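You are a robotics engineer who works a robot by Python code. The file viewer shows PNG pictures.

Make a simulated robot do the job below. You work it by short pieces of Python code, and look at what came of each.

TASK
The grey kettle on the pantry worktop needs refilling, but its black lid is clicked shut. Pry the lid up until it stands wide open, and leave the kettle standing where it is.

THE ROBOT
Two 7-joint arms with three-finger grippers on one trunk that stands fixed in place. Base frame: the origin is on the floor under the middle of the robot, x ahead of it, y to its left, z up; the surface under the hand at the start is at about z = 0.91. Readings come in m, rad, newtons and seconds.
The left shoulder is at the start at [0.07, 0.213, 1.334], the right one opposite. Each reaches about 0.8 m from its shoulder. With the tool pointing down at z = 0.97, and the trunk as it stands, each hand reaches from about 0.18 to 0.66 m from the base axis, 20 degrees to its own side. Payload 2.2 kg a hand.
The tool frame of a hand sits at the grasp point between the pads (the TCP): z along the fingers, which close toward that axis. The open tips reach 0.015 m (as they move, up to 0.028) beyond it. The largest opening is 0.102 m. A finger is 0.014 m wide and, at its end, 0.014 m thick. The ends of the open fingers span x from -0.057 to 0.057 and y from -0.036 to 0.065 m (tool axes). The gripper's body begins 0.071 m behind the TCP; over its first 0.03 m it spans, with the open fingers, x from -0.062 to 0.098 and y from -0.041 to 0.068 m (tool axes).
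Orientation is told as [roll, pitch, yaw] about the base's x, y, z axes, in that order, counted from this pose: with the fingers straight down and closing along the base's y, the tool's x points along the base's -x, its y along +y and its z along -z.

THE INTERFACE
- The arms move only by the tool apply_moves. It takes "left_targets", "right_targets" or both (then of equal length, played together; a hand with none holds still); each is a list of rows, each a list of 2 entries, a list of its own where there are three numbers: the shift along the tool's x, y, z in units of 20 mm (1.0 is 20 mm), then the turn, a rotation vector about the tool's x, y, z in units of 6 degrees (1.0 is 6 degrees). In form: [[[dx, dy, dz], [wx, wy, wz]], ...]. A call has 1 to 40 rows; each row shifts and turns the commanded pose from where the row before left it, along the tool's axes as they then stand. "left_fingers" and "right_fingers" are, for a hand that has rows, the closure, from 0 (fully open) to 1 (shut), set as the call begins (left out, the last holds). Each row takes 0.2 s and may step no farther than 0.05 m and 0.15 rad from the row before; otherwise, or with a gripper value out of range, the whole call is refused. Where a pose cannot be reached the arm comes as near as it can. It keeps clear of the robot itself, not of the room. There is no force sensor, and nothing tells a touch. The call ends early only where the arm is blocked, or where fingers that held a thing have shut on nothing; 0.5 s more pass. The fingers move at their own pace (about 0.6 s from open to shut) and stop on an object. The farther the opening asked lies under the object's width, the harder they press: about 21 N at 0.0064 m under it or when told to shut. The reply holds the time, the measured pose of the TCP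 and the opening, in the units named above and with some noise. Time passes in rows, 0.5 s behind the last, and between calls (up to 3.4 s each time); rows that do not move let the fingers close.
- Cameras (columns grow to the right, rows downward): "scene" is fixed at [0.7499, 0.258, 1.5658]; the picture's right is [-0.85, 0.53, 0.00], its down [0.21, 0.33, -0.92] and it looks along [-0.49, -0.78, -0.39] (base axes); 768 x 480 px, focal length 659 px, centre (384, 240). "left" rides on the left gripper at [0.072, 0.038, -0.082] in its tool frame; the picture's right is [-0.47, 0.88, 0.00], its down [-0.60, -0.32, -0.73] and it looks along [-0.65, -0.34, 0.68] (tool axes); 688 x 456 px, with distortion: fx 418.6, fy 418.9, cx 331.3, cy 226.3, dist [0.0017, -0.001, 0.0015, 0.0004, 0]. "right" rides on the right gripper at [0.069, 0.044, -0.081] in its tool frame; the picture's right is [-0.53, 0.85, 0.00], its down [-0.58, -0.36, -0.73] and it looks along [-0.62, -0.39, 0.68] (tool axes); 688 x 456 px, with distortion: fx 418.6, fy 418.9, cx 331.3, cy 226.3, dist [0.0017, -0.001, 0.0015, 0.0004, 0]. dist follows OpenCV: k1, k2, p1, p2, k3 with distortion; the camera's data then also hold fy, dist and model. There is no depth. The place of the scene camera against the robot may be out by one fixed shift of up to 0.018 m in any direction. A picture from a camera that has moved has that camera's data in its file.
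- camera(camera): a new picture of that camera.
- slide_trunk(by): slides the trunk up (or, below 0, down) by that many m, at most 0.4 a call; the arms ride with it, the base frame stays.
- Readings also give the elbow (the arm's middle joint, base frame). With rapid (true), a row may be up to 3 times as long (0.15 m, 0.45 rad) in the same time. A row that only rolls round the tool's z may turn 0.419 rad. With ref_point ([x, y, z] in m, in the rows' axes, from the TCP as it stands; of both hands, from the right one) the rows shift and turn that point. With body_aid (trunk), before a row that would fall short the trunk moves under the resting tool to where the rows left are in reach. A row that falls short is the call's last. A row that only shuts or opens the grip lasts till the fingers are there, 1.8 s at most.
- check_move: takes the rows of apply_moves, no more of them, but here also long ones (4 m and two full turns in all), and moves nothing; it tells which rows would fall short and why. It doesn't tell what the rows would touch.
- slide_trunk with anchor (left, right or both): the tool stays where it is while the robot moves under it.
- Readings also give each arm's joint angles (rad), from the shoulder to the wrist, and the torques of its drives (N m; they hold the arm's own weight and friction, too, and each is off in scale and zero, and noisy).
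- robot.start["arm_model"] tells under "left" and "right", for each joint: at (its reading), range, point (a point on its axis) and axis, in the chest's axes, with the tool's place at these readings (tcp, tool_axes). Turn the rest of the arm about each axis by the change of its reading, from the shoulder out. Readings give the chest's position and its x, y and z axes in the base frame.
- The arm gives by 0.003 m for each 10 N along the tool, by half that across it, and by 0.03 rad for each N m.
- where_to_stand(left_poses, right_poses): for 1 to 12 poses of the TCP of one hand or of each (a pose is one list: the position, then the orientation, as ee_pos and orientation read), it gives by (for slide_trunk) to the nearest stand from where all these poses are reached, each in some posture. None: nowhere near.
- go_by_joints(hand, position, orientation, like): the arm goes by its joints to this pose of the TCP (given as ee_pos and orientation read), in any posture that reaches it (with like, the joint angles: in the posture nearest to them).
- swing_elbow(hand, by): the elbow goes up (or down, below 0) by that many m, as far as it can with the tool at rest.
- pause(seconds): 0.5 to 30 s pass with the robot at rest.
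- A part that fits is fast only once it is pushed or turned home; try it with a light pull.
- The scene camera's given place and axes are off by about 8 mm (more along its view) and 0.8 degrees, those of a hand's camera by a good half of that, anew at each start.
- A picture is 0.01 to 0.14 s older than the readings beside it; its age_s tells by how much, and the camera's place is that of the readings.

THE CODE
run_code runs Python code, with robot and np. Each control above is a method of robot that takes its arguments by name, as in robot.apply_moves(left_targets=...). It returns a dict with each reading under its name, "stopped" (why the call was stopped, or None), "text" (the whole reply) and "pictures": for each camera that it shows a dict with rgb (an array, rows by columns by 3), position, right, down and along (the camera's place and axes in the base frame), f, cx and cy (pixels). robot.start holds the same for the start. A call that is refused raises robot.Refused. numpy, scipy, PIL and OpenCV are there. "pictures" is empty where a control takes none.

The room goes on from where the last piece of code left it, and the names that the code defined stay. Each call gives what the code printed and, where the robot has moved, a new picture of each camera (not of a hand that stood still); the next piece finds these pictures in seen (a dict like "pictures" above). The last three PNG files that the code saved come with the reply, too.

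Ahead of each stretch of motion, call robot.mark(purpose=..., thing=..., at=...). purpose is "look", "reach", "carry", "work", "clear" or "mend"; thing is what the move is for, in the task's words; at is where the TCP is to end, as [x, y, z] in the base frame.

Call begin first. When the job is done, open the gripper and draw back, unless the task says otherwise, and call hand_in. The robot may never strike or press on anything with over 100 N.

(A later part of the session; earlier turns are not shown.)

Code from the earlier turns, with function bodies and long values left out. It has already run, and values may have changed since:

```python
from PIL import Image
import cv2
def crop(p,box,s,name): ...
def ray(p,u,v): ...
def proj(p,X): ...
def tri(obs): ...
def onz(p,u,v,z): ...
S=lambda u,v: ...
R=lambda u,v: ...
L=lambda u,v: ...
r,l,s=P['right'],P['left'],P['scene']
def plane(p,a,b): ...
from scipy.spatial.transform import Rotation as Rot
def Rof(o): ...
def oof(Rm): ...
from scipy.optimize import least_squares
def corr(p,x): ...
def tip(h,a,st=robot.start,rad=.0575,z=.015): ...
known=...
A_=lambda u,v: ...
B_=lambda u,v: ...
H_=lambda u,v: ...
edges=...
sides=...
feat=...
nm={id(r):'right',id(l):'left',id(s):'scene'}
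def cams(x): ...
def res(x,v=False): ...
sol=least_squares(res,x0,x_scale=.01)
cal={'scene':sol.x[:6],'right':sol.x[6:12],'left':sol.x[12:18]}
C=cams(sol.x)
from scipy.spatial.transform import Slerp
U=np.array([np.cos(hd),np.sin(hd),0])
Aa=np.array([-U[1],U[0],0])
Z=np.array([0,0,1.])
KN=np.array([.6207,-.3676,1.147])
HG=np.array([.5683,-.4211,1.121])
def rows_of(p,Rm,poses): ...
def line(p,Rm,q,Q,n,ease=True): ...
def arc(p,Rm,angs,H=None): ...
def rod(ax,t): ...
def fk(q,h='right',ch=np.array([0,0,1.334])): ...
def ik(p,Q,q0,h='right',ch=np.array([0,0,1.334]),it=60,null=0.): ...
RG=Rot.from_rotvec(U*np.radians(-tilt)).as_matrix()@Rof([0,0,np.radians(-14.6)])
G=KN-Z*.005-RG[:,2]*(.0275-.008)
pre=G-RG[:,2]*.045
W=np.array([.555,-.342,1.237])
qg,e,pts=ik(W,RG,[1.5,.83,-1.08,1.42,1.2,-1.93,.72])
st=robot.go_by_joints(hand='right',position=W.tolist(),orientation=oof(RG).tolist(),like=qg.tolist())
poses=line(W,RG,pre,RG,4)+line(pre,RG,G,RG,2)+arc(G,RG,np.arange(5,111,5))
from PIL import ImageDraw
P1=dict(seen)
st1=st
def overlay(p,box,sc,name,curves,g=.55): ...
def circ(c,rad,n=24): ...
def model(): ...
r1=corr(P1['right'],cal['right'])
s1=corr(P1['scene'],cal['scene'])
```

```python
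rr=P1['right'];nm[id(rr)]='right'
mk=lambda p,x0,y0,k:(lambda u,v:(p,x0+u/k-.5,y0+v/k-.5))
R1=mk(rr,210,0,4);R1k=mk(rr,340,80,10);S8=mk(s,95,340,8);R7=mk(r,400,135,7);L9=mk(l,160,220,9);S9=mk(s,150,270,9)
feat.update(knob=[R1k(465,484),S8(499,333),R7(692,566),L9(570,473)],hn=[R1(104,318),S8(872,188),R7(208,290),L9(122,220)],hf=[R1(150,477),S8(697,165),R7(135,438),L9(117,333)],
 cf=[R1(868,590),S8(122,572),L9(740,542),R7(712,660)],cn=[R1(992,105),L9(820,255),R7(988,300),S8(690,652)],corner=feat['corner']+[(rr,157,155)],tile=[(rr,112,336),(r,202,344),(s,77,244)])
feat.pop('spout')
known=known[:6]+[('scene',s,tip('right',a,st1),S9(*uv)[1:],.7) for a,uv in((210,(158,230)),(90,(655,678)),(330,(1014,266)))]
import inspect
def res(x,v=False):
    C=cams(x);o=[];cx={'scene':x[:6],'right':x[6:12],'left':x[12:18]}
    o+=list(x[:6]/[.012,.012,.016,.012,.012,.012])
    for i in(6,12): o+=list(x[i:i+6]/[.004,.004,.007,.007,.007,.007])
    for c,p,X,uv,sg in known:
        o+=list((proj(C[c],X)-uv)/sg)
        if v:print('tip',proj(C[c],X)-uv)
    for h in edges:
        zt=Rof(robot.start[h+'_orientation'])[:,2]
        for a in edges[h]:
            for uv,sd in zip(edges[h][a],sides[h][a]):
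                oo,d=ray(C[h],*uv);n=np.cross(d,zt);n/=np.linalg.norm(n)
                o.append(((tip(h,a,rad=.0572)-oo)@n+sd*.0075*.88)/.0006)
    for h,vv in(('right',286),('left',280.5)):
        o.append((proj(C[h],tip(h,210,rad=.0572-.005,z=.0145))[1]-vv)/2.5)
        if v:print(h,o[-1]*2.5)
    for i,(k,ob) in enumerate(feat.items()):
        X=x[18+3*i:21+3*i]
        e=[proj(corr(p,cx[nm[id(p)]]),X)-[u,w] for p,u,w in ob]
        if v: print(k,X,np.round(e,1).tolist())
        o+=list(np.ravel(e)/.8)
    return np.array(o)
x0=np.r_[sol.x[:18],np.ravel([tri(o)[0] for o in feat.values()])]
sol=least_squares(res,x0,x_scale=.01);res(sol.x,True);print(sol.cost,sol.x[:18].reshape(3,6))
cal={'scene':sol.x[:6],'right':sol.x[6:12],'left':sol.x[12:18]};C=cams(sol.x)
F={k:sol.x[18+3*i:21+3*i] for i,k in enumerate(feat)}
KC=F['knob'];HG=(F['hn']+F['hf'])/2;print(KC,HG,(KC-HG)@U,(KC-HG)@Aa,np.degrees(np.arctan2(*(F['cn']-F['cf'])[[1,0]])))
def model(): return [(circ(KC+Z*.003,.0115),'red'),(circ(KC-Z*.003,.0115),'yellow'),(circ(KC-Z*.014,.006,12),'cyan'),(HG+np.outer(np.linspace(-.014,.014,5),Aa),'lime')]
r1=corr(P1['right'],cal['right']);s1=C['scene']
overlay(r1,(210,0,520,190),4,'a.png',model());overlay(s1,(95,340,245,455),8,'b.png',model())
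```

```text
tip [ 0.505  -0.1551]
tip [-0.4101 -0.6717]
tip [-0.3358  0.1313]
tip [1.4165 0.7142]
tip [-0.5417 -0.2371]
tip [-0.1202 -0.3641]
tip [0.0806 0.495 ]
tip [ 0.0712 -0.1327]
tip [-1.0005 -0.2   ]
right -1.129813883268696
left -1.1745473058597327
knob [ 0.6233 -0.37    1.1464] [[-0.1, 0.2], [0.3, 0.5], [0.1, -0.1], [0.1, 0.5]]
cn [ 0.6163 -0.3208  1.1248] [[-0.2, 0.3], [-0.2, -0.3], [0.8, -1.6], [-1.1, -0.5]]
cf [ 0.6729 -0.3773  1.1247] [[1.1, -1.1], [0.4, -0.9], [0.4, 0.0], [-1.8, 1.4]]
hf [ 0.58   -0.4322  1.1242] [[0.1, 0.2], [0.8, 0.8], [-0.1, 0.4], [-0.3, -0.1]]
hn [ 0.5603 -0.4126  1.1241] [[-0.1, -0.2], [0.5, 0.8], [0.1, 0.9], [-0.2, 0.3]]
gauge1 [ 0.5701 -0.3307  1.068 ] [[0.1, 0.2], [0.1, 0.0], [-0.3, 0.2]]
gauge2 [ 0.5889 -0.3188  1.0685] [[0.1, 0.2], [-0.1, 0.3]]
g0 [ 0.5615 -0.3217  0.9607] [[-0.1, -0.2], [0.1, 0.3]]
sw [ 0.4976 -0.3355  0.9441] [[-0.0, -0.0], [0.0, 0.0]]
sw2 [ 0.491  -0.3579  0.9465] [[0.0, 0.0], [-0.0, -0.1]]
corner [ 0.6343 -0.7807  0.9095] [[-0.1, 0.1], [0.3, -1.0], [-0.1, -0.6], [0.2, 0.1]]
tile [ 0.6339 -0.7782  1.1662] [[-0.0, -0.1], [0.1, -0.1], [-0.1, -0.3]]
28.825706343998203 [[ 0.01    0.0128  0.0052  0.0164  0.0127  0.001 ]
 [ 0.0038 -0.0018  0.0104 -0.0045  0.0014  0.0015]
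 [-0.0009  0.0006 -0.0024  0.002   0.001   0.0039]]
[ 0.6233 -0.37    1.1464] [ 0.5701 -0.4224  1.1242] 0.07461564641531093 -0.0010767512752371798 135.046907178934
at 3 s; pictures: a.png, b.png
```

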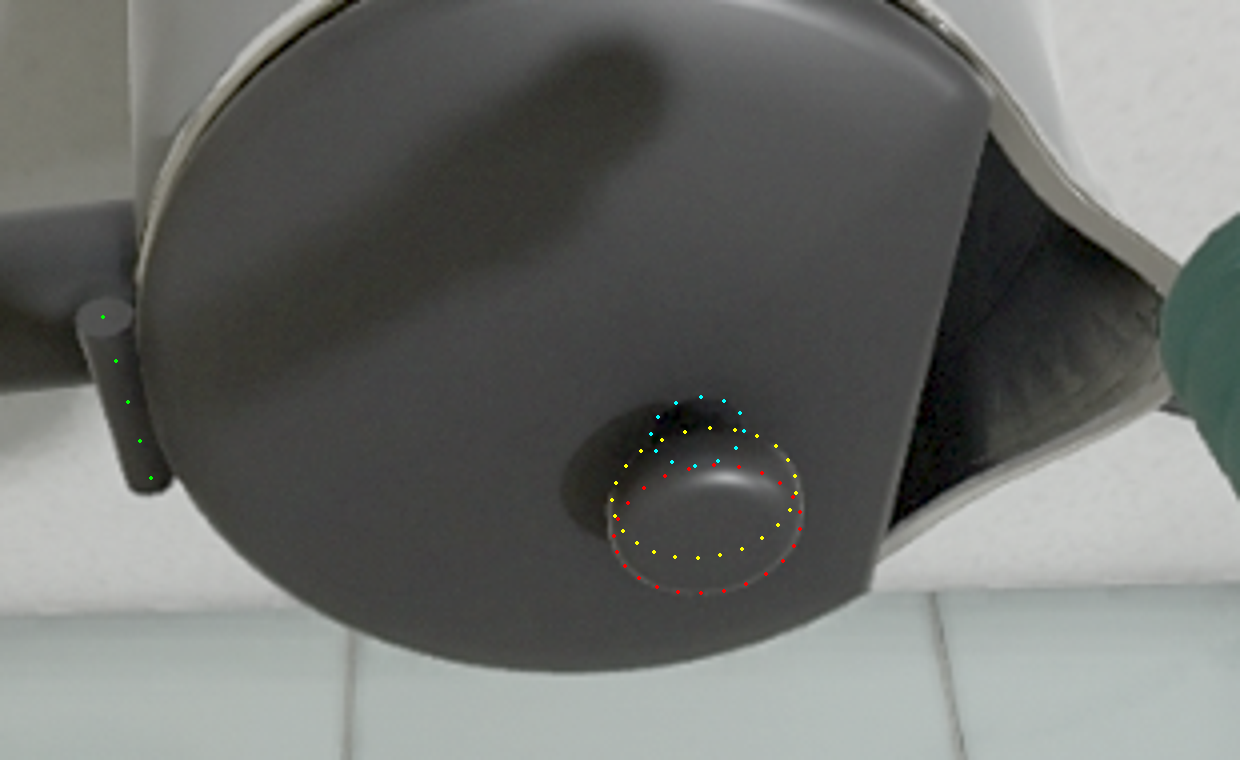

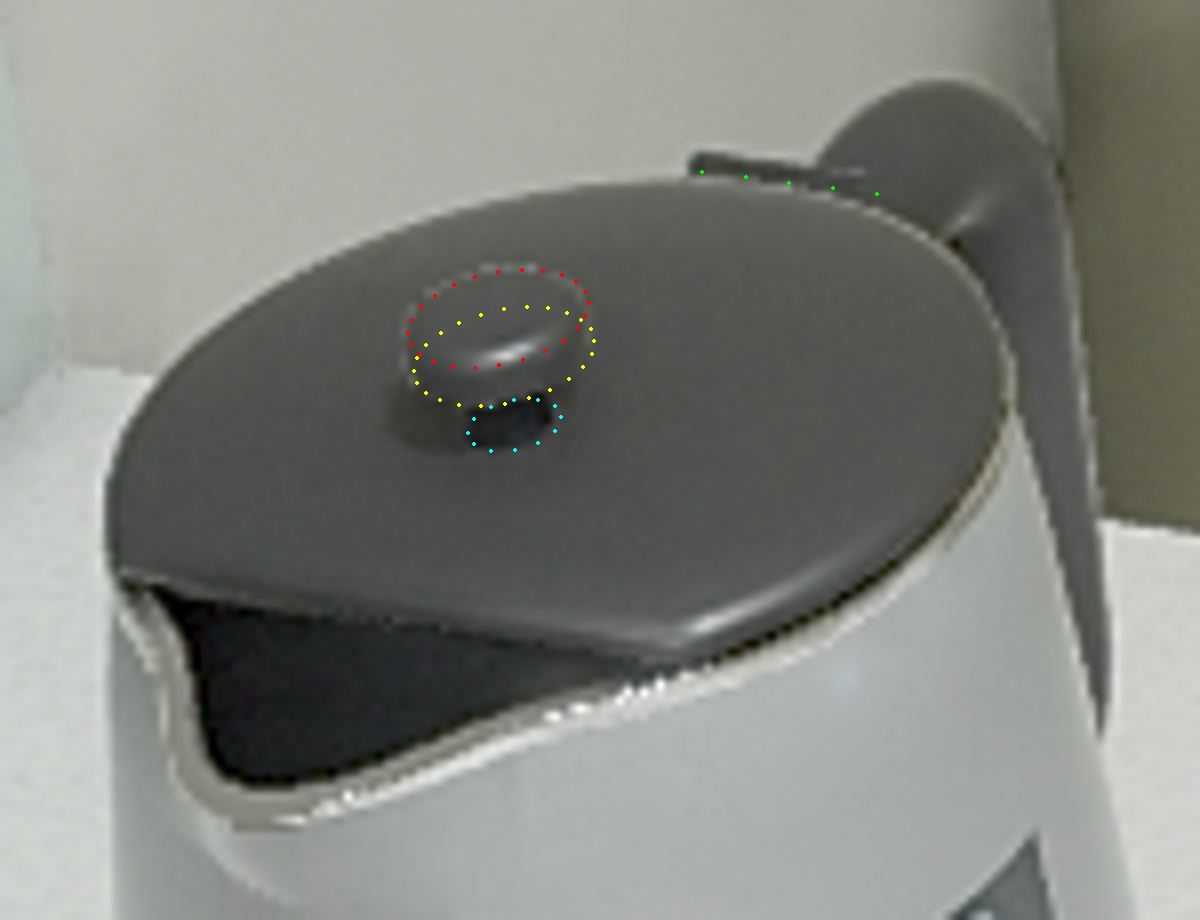

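```python
hd=np.radians(45.0);U=np.array([np.cos(hd),np.sin(hd),0]);Aa=np.array([-U[1],U[0],0])
cur=(W.copy(),RG.copy())
RG2=Rot.from_rotvec(U*np.radians(-10)).as_matrix()@Rof([0,0,np.radians(-15)])
G=KC-RG2[:,2]*(.028-.0085);G1=G-RG2[:,2]*.005
def bez(p,c,q,Ra,Rb,n):
    t=np.arange(1,n+1)/n;t=np.clip(t*t*(3-2*t),0,1);sl=Slerp([0,1],Rot.from_matrix([Ra,Rb]))
    return [((1-k)**2*p+2*k*(1-k)*c+k*k*q,sl(k).as_matrix()) for k in t]
path=bez(W,G-RG2[:,2]*.06,G1,RG,RG2,10)
allp=path+[(G,RG2)]+arc(G,RG2,np.arange(5,111,5))
ck=robot.check_move(right_targets=rows_of(*cur,allp))['text'];print(ck)
def go(poses,fingers=None):
    global cur,st
    kw={} if fingers is None else {'right_fingers':fingers}
    st=robot.apply_moves(right_targets=rows_of(*cur,poses),**kw);cur=poses[-1]
    print(st['stopped']);print('\n'.join(x for x in st['text'].split('\n') if not x.startswith('left')))
    print('err',np.array(st['right_ee_pos'])-cur[0],Rot.from_matrix(Rof(st['right_orientation'])@cur[1].T).as_rotvec())
if 'every row' in ck:
    robot.mark(purpose='reach',thing='black lid of the grey kettle',at=G.tolist())
    go(path,.52)
    r2=corr(st['pictures']['right'],cal['right']);s2=corr(st['pictures']['scene'],cal['scene'])
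    overlay(r2,(130,60,530,360),3,'a.png',model()+[(np.array(st['right_ee_pos'])+Rof(st['right_orientation'])[:,2]*.0245,'magenta')])
    overlay(s2,(95,310,245,455),7,'b.png',model()+[(tip('right',a,st,rad=st['right_grip_width']/2+.007,z=.0275),'magenta') for a in(90,210,330)])
```

```text
every row is in reach
None
time_s: 5.9
right_ee_pos: [0.6203, -0.3669, 1.1704]
right_orientation: [-0.088, -0.153, -0.252]
right_grip_width: 0.0467
right_joint angles: [1.496, 0.675, -1.208, 0.962, 1.187, -1.702, 0.482]
right_joint torques: [18.32, 0.72, 7.67, 2.8, -0.15, 0.09, 0.02]
right_elbow: [0.3233, -0.3817, 1.3275]
right joints allow a turn about the tool's z of: [2.618, -3.491]
trunk travel left (down, up): [-0.872, 0.068]
chest position: [0.0001, 0.0007, 1.3342]
chest axes: [[1.0, 0.0, 0.0001], [0.0, 1.0, 0.0001], [-0.0001, -0.0001, 1.0]]
err [ 0.      0.0001 -0.0001] [-0.0006 -0.002   0.0031]
Traceback (most recent call last):
  File "code14", line 21, in <module>
    r2=corr(st['pictures']['right'],cal['right']);s2=corr(st['pictures']['scene'],cal['scene'])
            ~~~~~~~~~~~~~~^^^^^^^^^
KeyError: 'right'
at 6 s; pictures: scene, right
```

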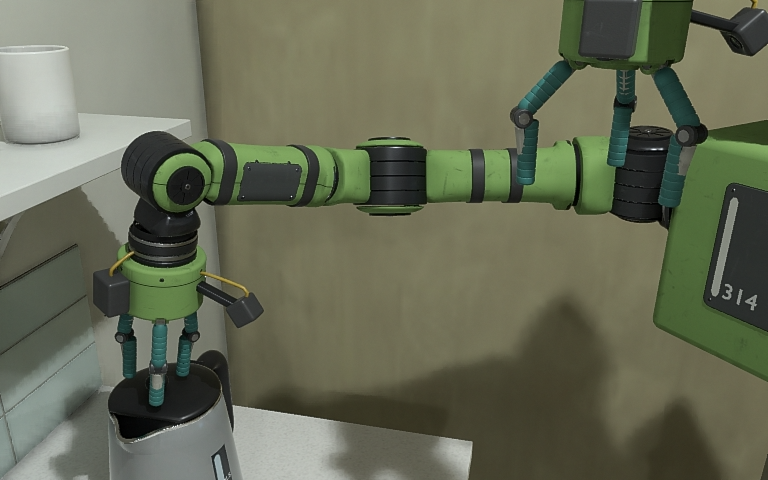

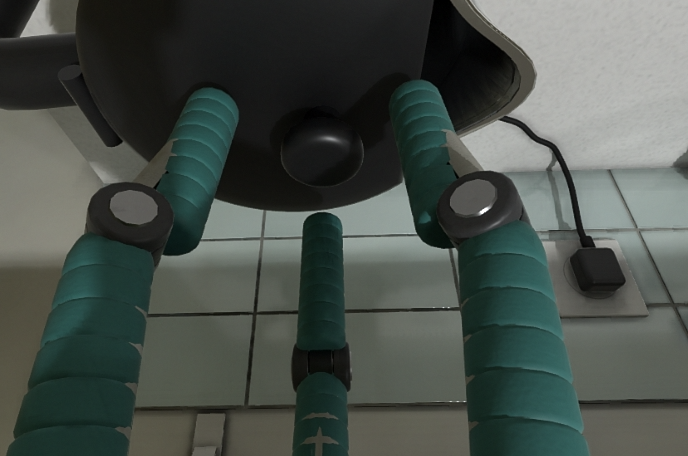

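```python
P2=dict(seen);st2=st
r2=corr(P2['right'],cal['right']);s2=corr(P2['scene'],cal['scene'])
def ring(a,st,z=.0275):
    c=tip('right',a,st,rad=st['right_grip_width']/2+.007,z=z);Q=Rof(st['right_orientation']);t=np.linspace(0,2*np.pi,16,endpoint=False)
    return c+.006*(np.outer(np.cos(t),Q[:,0])+np.outer(np.sin(t),Q[:,1]))
fg=[(ring(a,st),'magenta') for a in(90,210,330)]
overlay(r2,(40,30,480,270),3,'a.png',model()+fg)
overlay(s2,(95,310,245,455),7,'b.png',model()+fg)
```

```text
at 6 s; pictures: a.png, b.png
```

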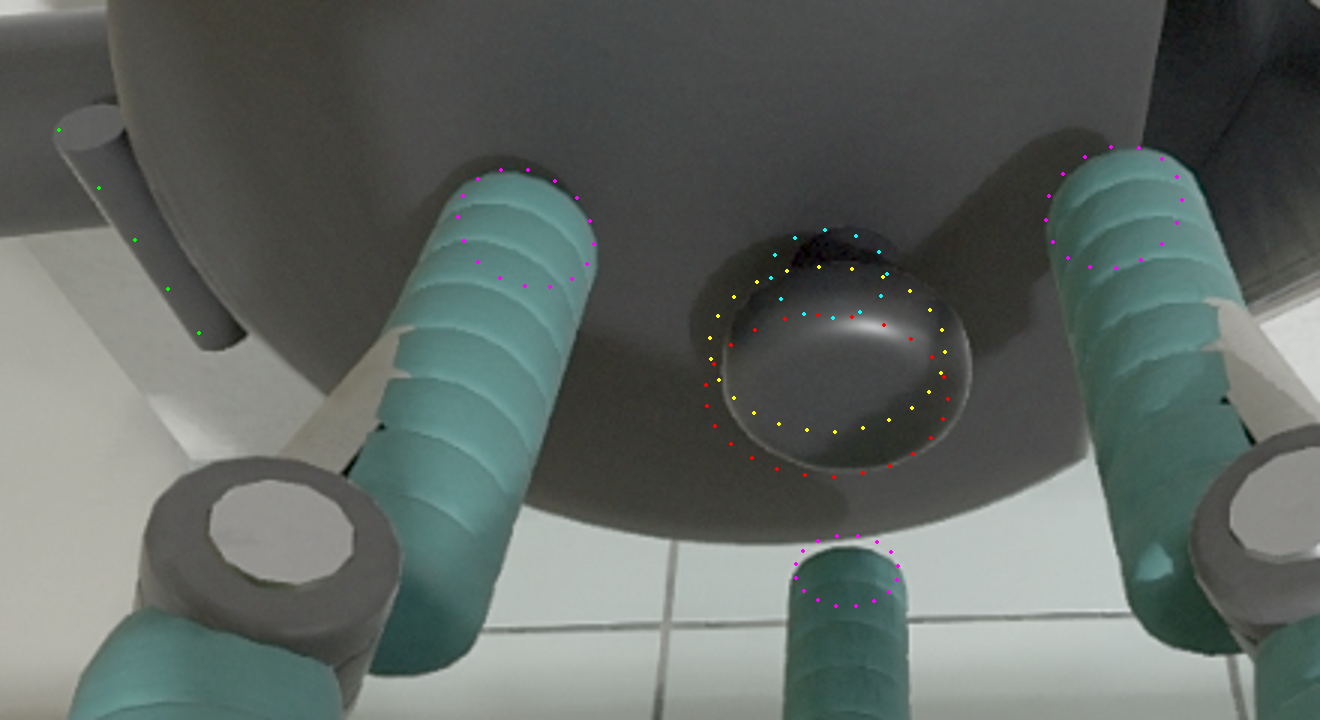

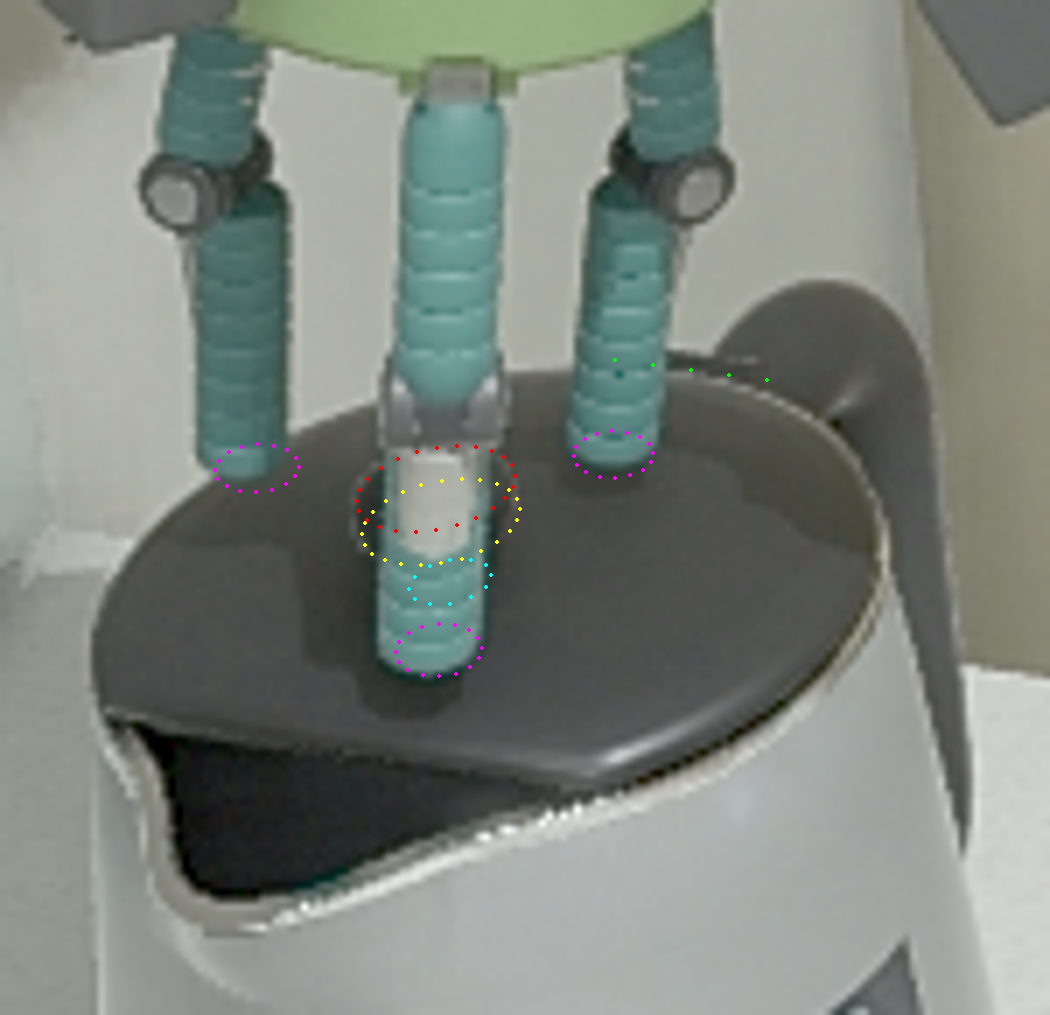

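```python
dl=U*.0017+Aa*.0008
KC=KC+dl;HG=HG+dl+U*.0003;G=G+dl
robot.mark(purpose='reach',thing='black lid of the grey kettle',at=G.tolist())
go(line(*cur,G,RG2,2),.62)
go([(G,RG2)],1.0)
```

```text
None
time_s: 6.9
right_ee_pos: [0.6205, -0.3654, 1.1658]
right_orientation: [-0.088, -0.153, -0.252]
right_grip_width: 0.0367
right_joint angles: [1.489, 0.67, -1.21, 0.956, 1.183, -1.691, 0.48]
right_joint torques: [18.31, 0.22, 7.57, 2.13, -0.19, 0.08, -0.03]
right_elbow: [0.3245, -0.3827, 1.3252]
right joints allow a turn about the tool's z of: [2.618, -3.491]
trunk travel left (down, up): [-0.872, 0.068]
chest position: [0.0002, 0.0008, 1.3342]
chest axes: [[1.0, 0.0, 0.0], [0.0, 1.0, 0.0], [0.0, 0.0, 1.0]]
err [-0.001   0.0005  0.0002] [-0.0006 -0.002   0.0031]
None
time_s: 7.7
right_ee_pos: [0.6206, -0.3653, 1.1656]
right_orientation: [-0.088, -0.153, -0.252]
right_grip_width: 0.0217
right_joint angles: [1.487, 0.67, -1.21, 0.956, 1.183, -1.691, 0.482]
right_joint torques: [19.15, 0.74, 7.34, 2.02, -0.22, -0.03, -0.07]
right_elbow: [0.3237, -0.3811, 1.3246]
right joints allow a turn about the tool's z of: [2.618, -3.491]
trunk travel left (down, up): [-0.872, 0.068]
chest position: [0.0003, 0.0009, 1.3342]
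chest axes: [[1.0, 0.0, 0.0], [0.0, 1.0, -0.0001], [0.0, 0.0001, 1.0]]
err [-0.0009  0.0006  0.    ] [-0.0006 -0.002   0.0031]
at 8 s; pictures: scene, right
```

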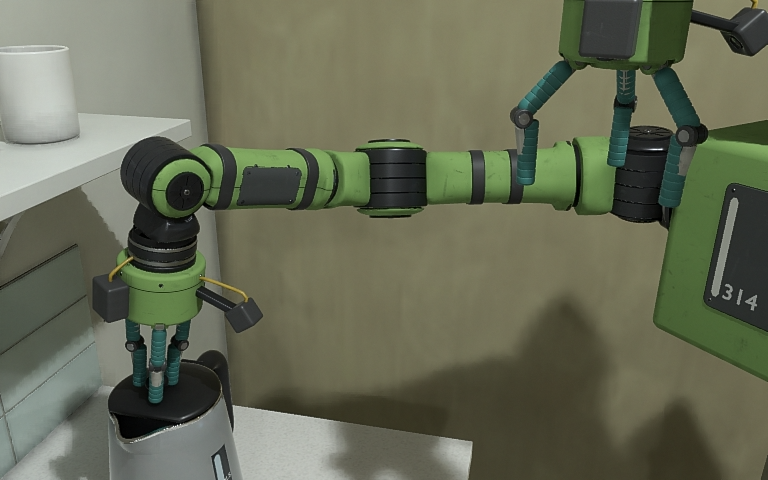

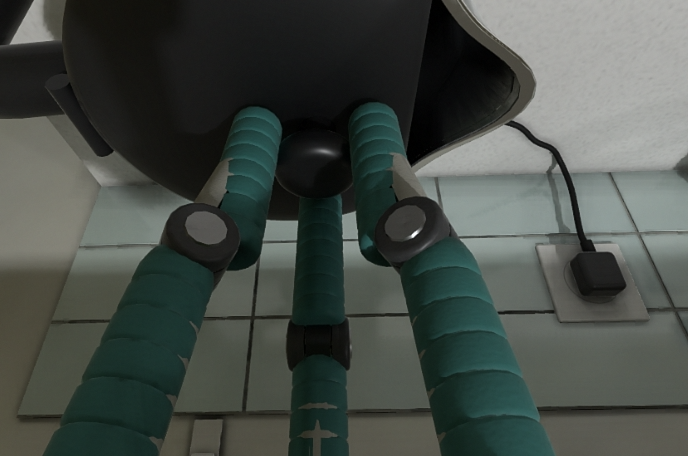

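```python
P3=dict(seen);P3['left']=robot.camera(camera='left')['pictures']['left']
robot.mark(purpose='work',thing='black lid of the grey kettle',at=arc(G,RG2,[10])[0][0].tolist())
go(arc(G,RG2,[1,2.5,4.5,6.5,8.5,10]))
def look():
    o={k:robot.camera(camera=k)['pictures'][k] for k in('left','scene')}
    for k,box,sc,name in(('left',(115,95,315,335),3,'a.png'),('scene',(85,260,285,480),3,'b.png')):
        ims=[(255*(np.asarray(p[k]['rgb'])[box[1]:box[3],box[0]:box[2]]/255)**.6).astype(np.uint8) for p in(P3,o)]
        im=Image.fromarray(np.hstack(ims));im.resize((im.width*sc,im.height*sc),Image.BICUBIC).save(name)
    def shift(k,b):
        g=lambda p:cv2.cvtColor(np.asarray(p[k]['rgb']).astype(np.uint8),cv2.COLOR_RGB2GRAY)
        up=lambda a:cv2.resize(a,None,fx=4,fy=4,interpolation=cv2.INTER_CUBIC)
        m=8;y1=min(b[3]+m,g(o).shape[0])
        M=cv2.matchTemplate(up(g(o)[b[1]-m:y1,b[0]-m:b[2]+m]),up(g(P3)[b[1]:b[3],b[0]:b[2]]),cv2.TM_CCOEFF_NORMED)
        _,v,_,xy=cv2.minMaxLoc(M);return np.array(xy)/4-m,round(v,2)
    print('gauge(left)',shift('left',(228,145,262,210)),'spout(scene)',shift('scene',(108,432,150,455)),'gauge(scene)',shift('scene',(205,440,240,470)))
    return o
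o=look()
```

```text
None
time_s: 9.3
right_ee_pos: [0.6156, -0.372, 1.1787]
right_orientation: [0.067, -0.233, -0.285]
right_grip_width: 0.0211
right_joint angles: [1.433, 0.808, -1.114, 1.122, 1.26, -1.613, 0.527]
right_joint torques: [17.6, 2.42, 8.35, 2.29, -0.38, 0.24, -0.01]
right_elbow: [0.2978, -0.4113, 1.3181]
right joints allow a turn about the tool's z of: [2.443, -3.491]
trunk travel left (down, up): [-0.872, 0.068]
chest position: [0.0003, 0.0011, 1.3342]
chest axes: [[1.0, 0.0, 0.0], [0.0, 1.0, -0.0002], [0.0, 0.0002, 1.0]]
err [-0.     -0.0003  0.0008] [0.0014 0.0039 0.0001]
gauge(left) (array([0., 0.]), 1.0) spout(scene) (array([-0.25,  0.  ]), 0.98) gauge(scene) (array([0., 0.]), 1.0)
at 9 s; pictures: scene, right, a.png, b.png
```

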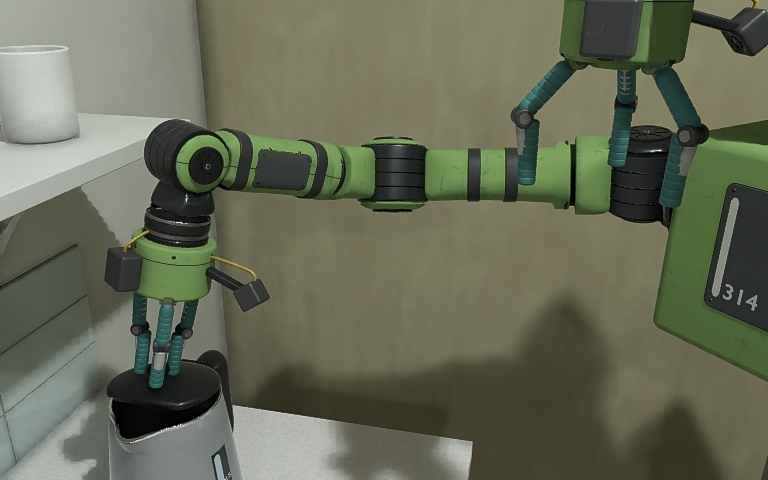

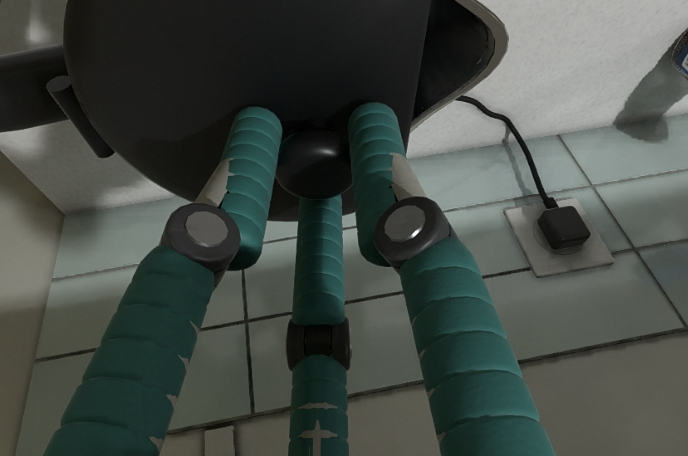

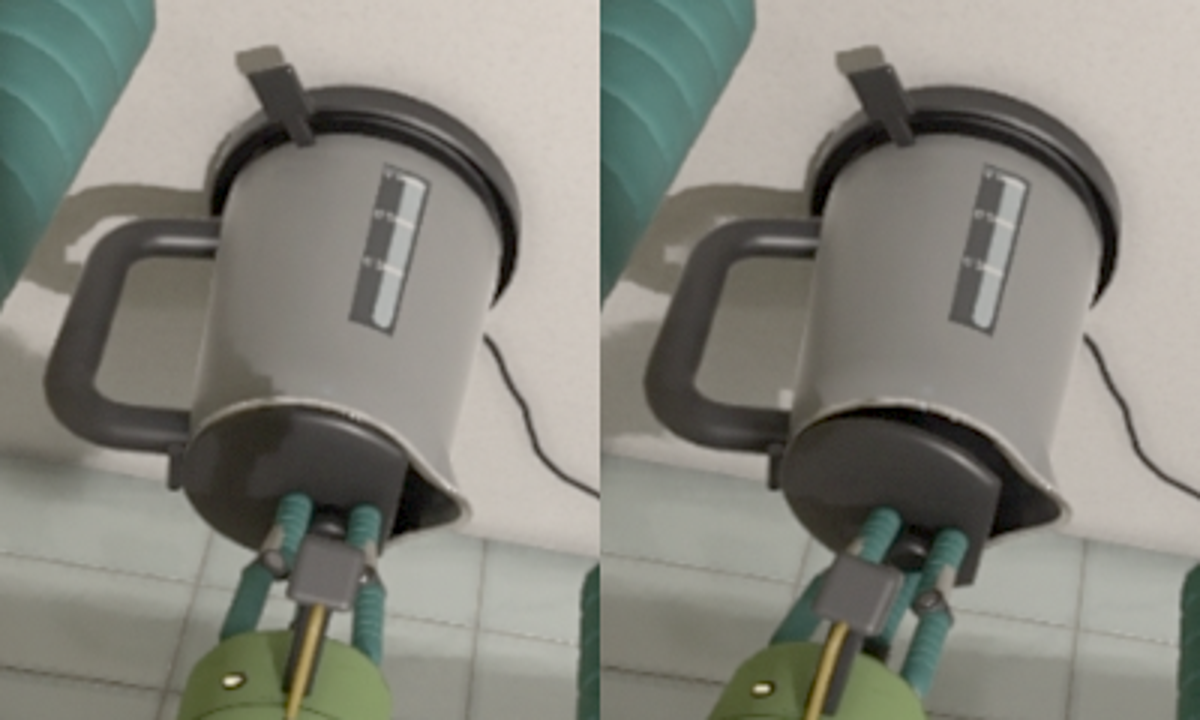

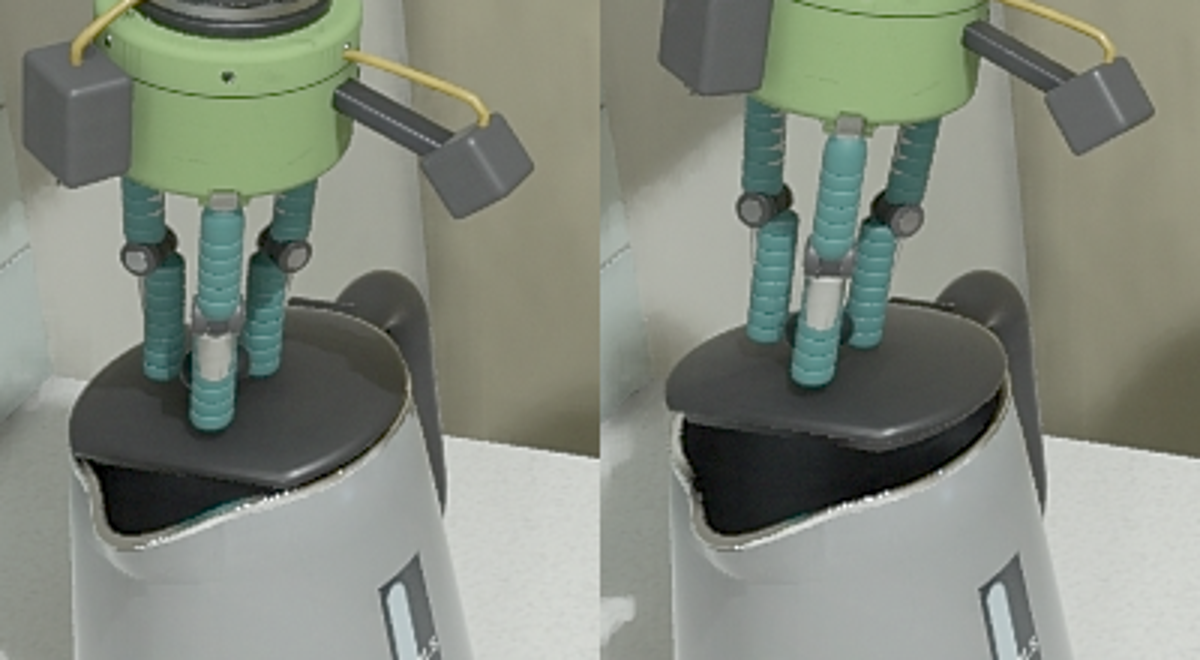

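```python
angs=[12,15]+list(np.arange(19,68,4.0))+[70,72]
robot.mark(purpose='work',thing='black lid of the grey kettle',at=arc(G,RG2,[72])[0][0].tolist())
go(arc(G,RG2,angs))
o=look()
```

```text
None
time_s: 13.2
right_ee_pos: [0.5565, -0.4297, 1.2081]
right_orientation: [1.21, -0.549, -0.776]
right_grip_width: 0.0203
right_joint angles: [0.497, 1.464, -0.6, 1.494, 2.69, -0.637, -0.344]
right_joint torques: [10.22, 11.47, 9.4, 0.41, 0.43, 0.19, -0.08]
right_elbow: [0.113, -0.5113, 1.3033]
right joints allow a turn about the tool's z of: [3.316, -2.967]
trunk travel left (down, up): [-0.872, 0.068]
chest position: [-0.0005, 0.0009, 1.3347]
chest axes: [[1.0, 0.0, 0.0002], [0.0, 1.0, -0.0007], [-0.0002, 0.0007, 1.0]]
err [-0.0009  0.0003  0.0004] [ 0.0026 -0.0023 -0.002 ]
gauge(left) (array([-0.25,  0.25]), 0.99) spout(scene) (array([0.25, 0.  ]), 0.94) gauge(scene) (array([0., 0.]), 1.0)
at 13 s; pictures: scene, right, a.png, b.png
```

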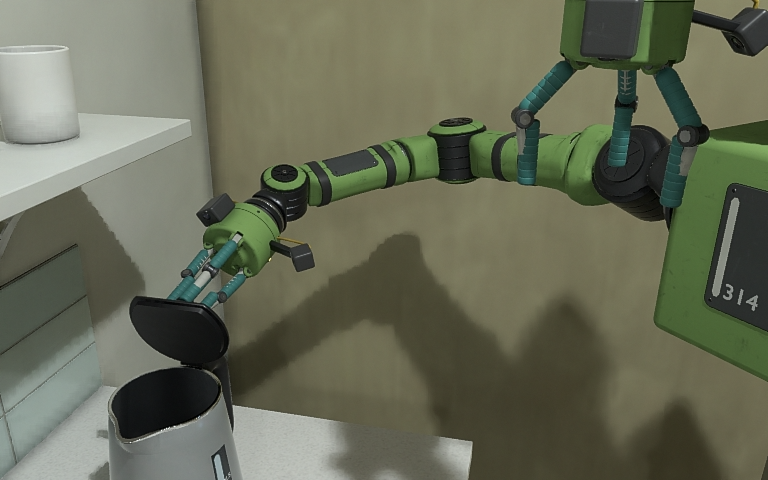

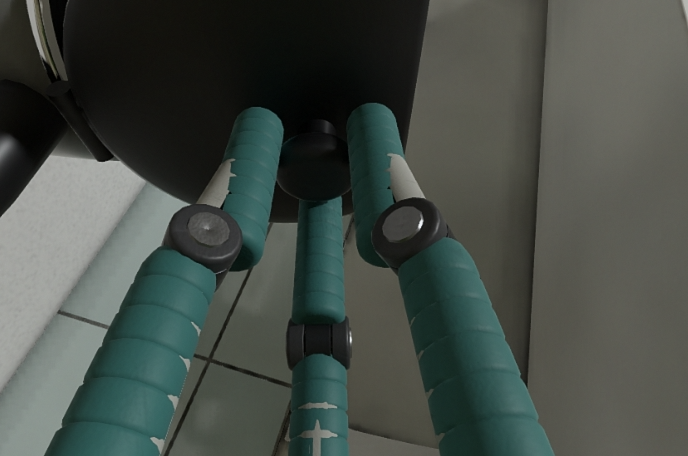

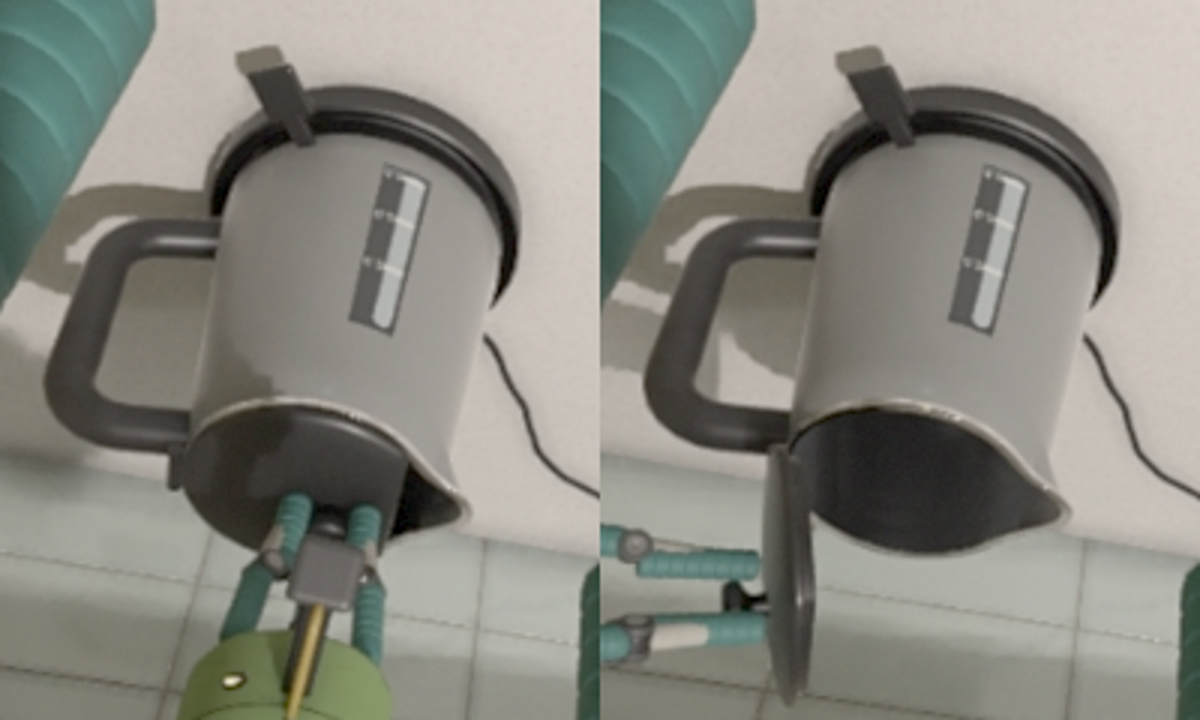

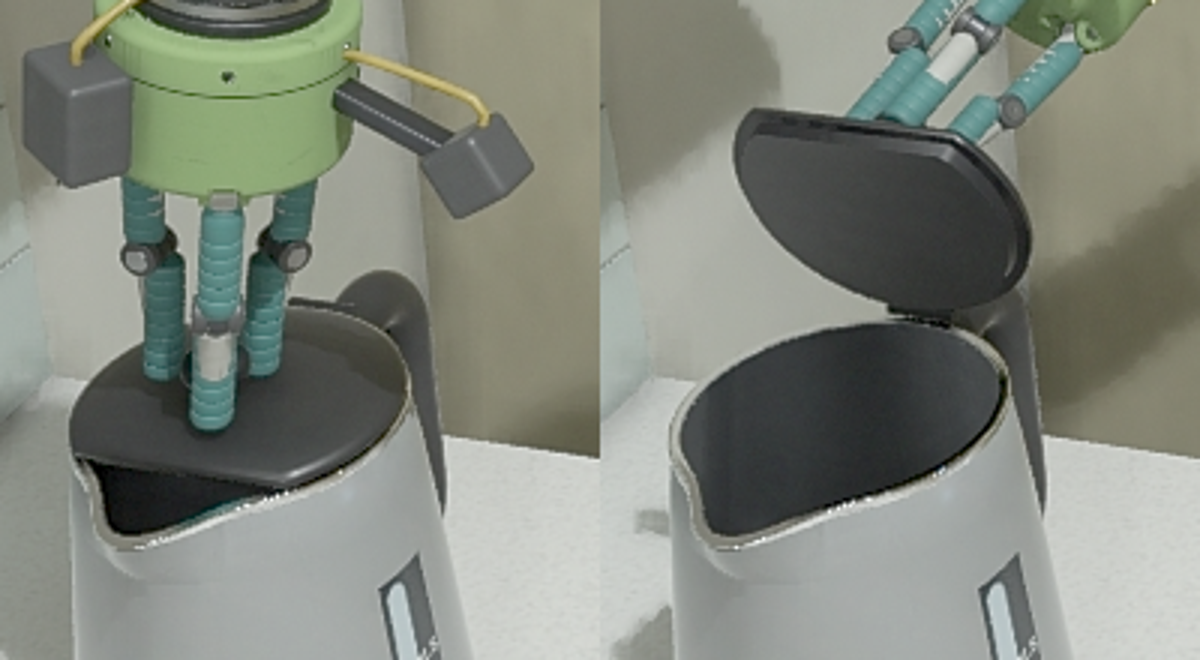

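```python
P4=dict(seen)
def lidov(ang,p,name='c.png'):
    M=Rot.from_rotvec(-Aa*np.radians(ang)).as_matrix();H0=(F['hn']+F['hf'])/2
    pts=np.array([F['cn']+(F['cf']-F['cn'])*t for t in np.linspace(0,1,9)])
    ring_=circ(H0+U*.0615,.059,60);ring_=ring_[(ring_-H0)@U<.104]
    overlay(corr(p,cal['scene']),(95,270,265,455),5,name,[(H0+(pts-H0)@M.T,'red'),(H0+(ring_-H0)@M.T,'lime')])
robot.mark(purpose='work',thing='black lid of the grey kettle',at=arc(G,RG2,[83])[0][0].tolist())
go(arc(G,RG2,[73.5,76,78.5,81,83]))
o=look();lidov(83,o['scene'])
```

```text
None
time_s: 14.7
right_ee_pos: [0.5466, -0.4396, 1.2035]
right_orientation: [1.424, -0.539, -0.88]
right_grip_width: 0.0203
right_joint angles: [0.028, 1.335, -0.094, 1.442, 2.833, -0.714, -0.543]
right_joint torques: [8.82, 12.91, 9.43, 1.24, 0.66, 0.01, -0.02]
right_elbow: [0.1043, -0.5065, 1.2619]
right joints allow a turn about the tool's z of: [3.491, -2.967]
trunk travel left (down, up): [-0.872, 0.068]
chest position: [-0.0, 0.0013, 1.3348]
chest axes: [[1.0, 0.0, -0.0001], [0.0, 1.0, -0.001], [0.0001, 0.001, 1.0]]
err [0.0003 0.0015 0.0005] [-0.0023  0.0052  0.0053]
gauge(left) (array([-0.75,  0.  ]), 0.99) spout(scene) (array([ 0.75, -1.  ]), 0.94) gauge(scene) (array([ 0.  , -0.75]), 0.99)
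at 15 s; pictures: scene, right, a.png, b.png, c.png
```

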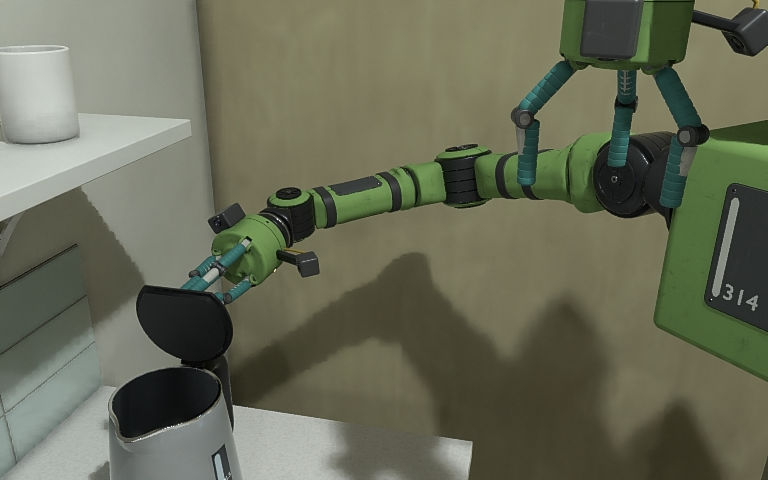

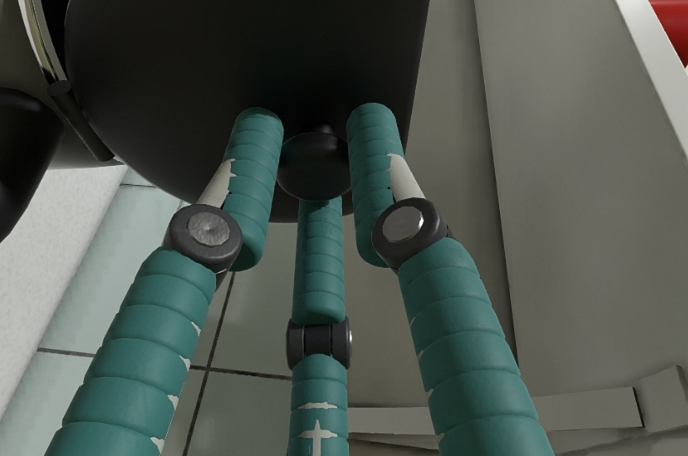

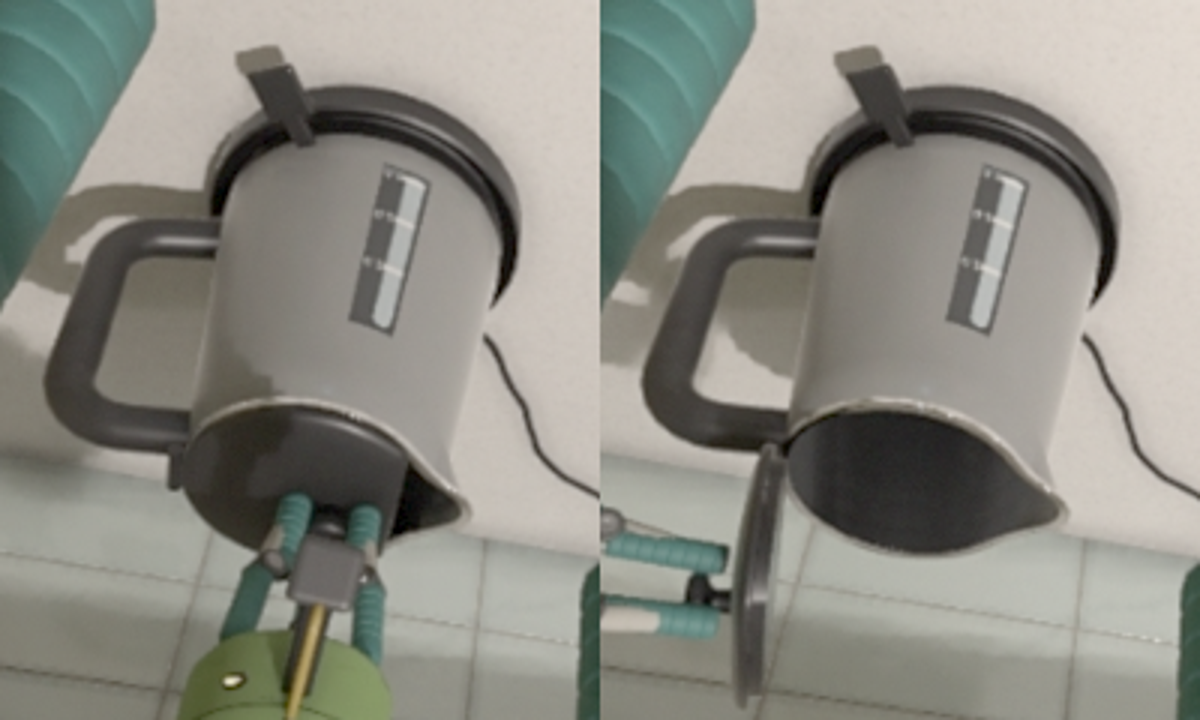

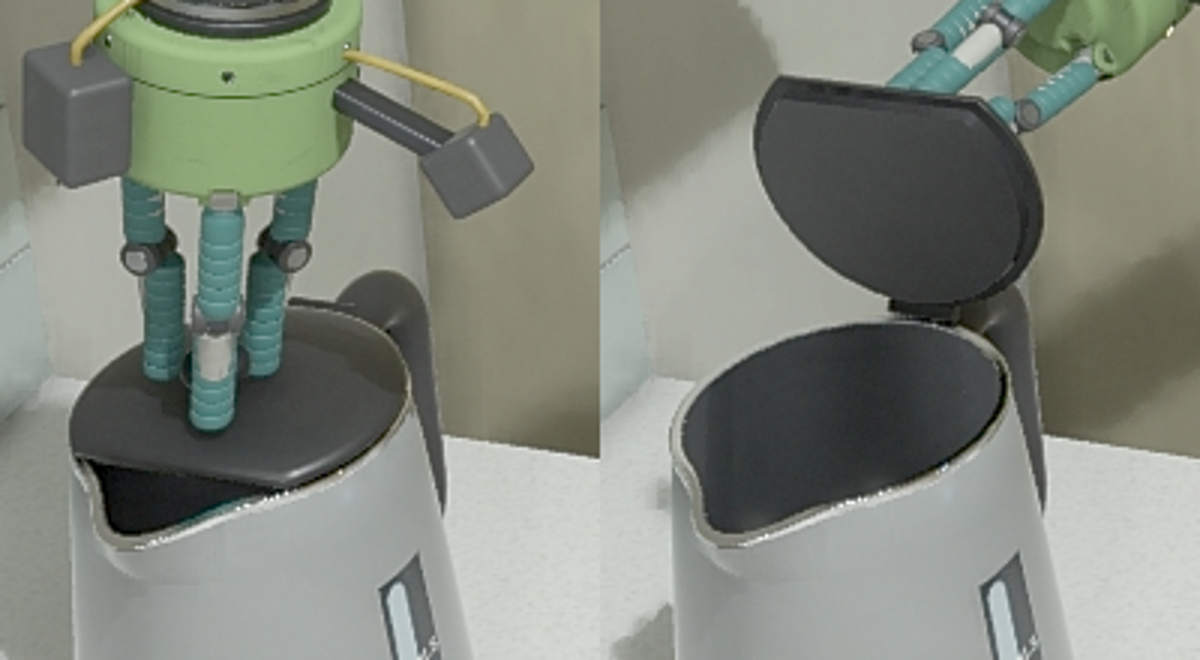

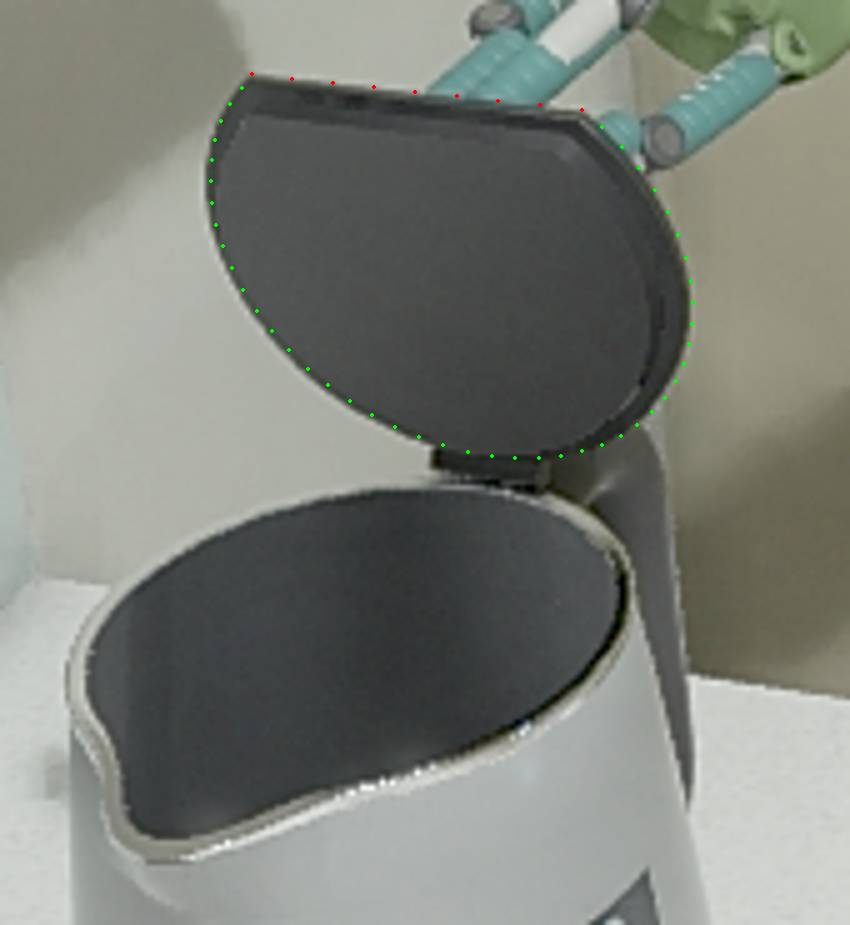

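```python
P5=dict(seen)
robot.mark(purpose='work',thing='black lid of the grey kettle',at=arc(G,RG2,[88])[0][0].tolist())
go(arc(G,RG2,[84.5,86.5,88]))
o=look();lidov(88,o['scene'])
```

```text
None
time_s: 15.8
right_ee_pos: [0.542, -0.4438, 1.2007]
right_orientation: [1.529, -0.531, -0.936]
right_grip_width: 0.0203
right_joint angles: [-0.01, 1.216, 0.03, 1.408, 2.777, -0.773, -0.548]
right_joint torques: [7.7, 12.65, 8.47, 2.03, 0.44, -0.09, -0.05]
right_elbow: [0.0977, -0.4976, 1.2303]
right joints allow a turn about the tool's z of: [3.491, -2.793]
trunk travel left (down, up): [-0.872, 0.068]
chest position: [-0.0005, 0.0011, 1.3347]
chest axes: [[1.0, 0.0, 0.0002], [0.0, 1.0, -0.0008], [-0.0002, 0.0008, 1.0]]
err [0.0005 0.0021 0.0008] [-0.0024  0.0004  0.0029]
gauge(left) (array([-2.5,  0. ]), 0.93) spout(scene) (array([ 4.  , -6.75]), 0.92) gauge(scene) (array([ 2.25, -4.75]), 0.97)
at 16 s; pictures: scene, right, a.png, b.png, c.png
```

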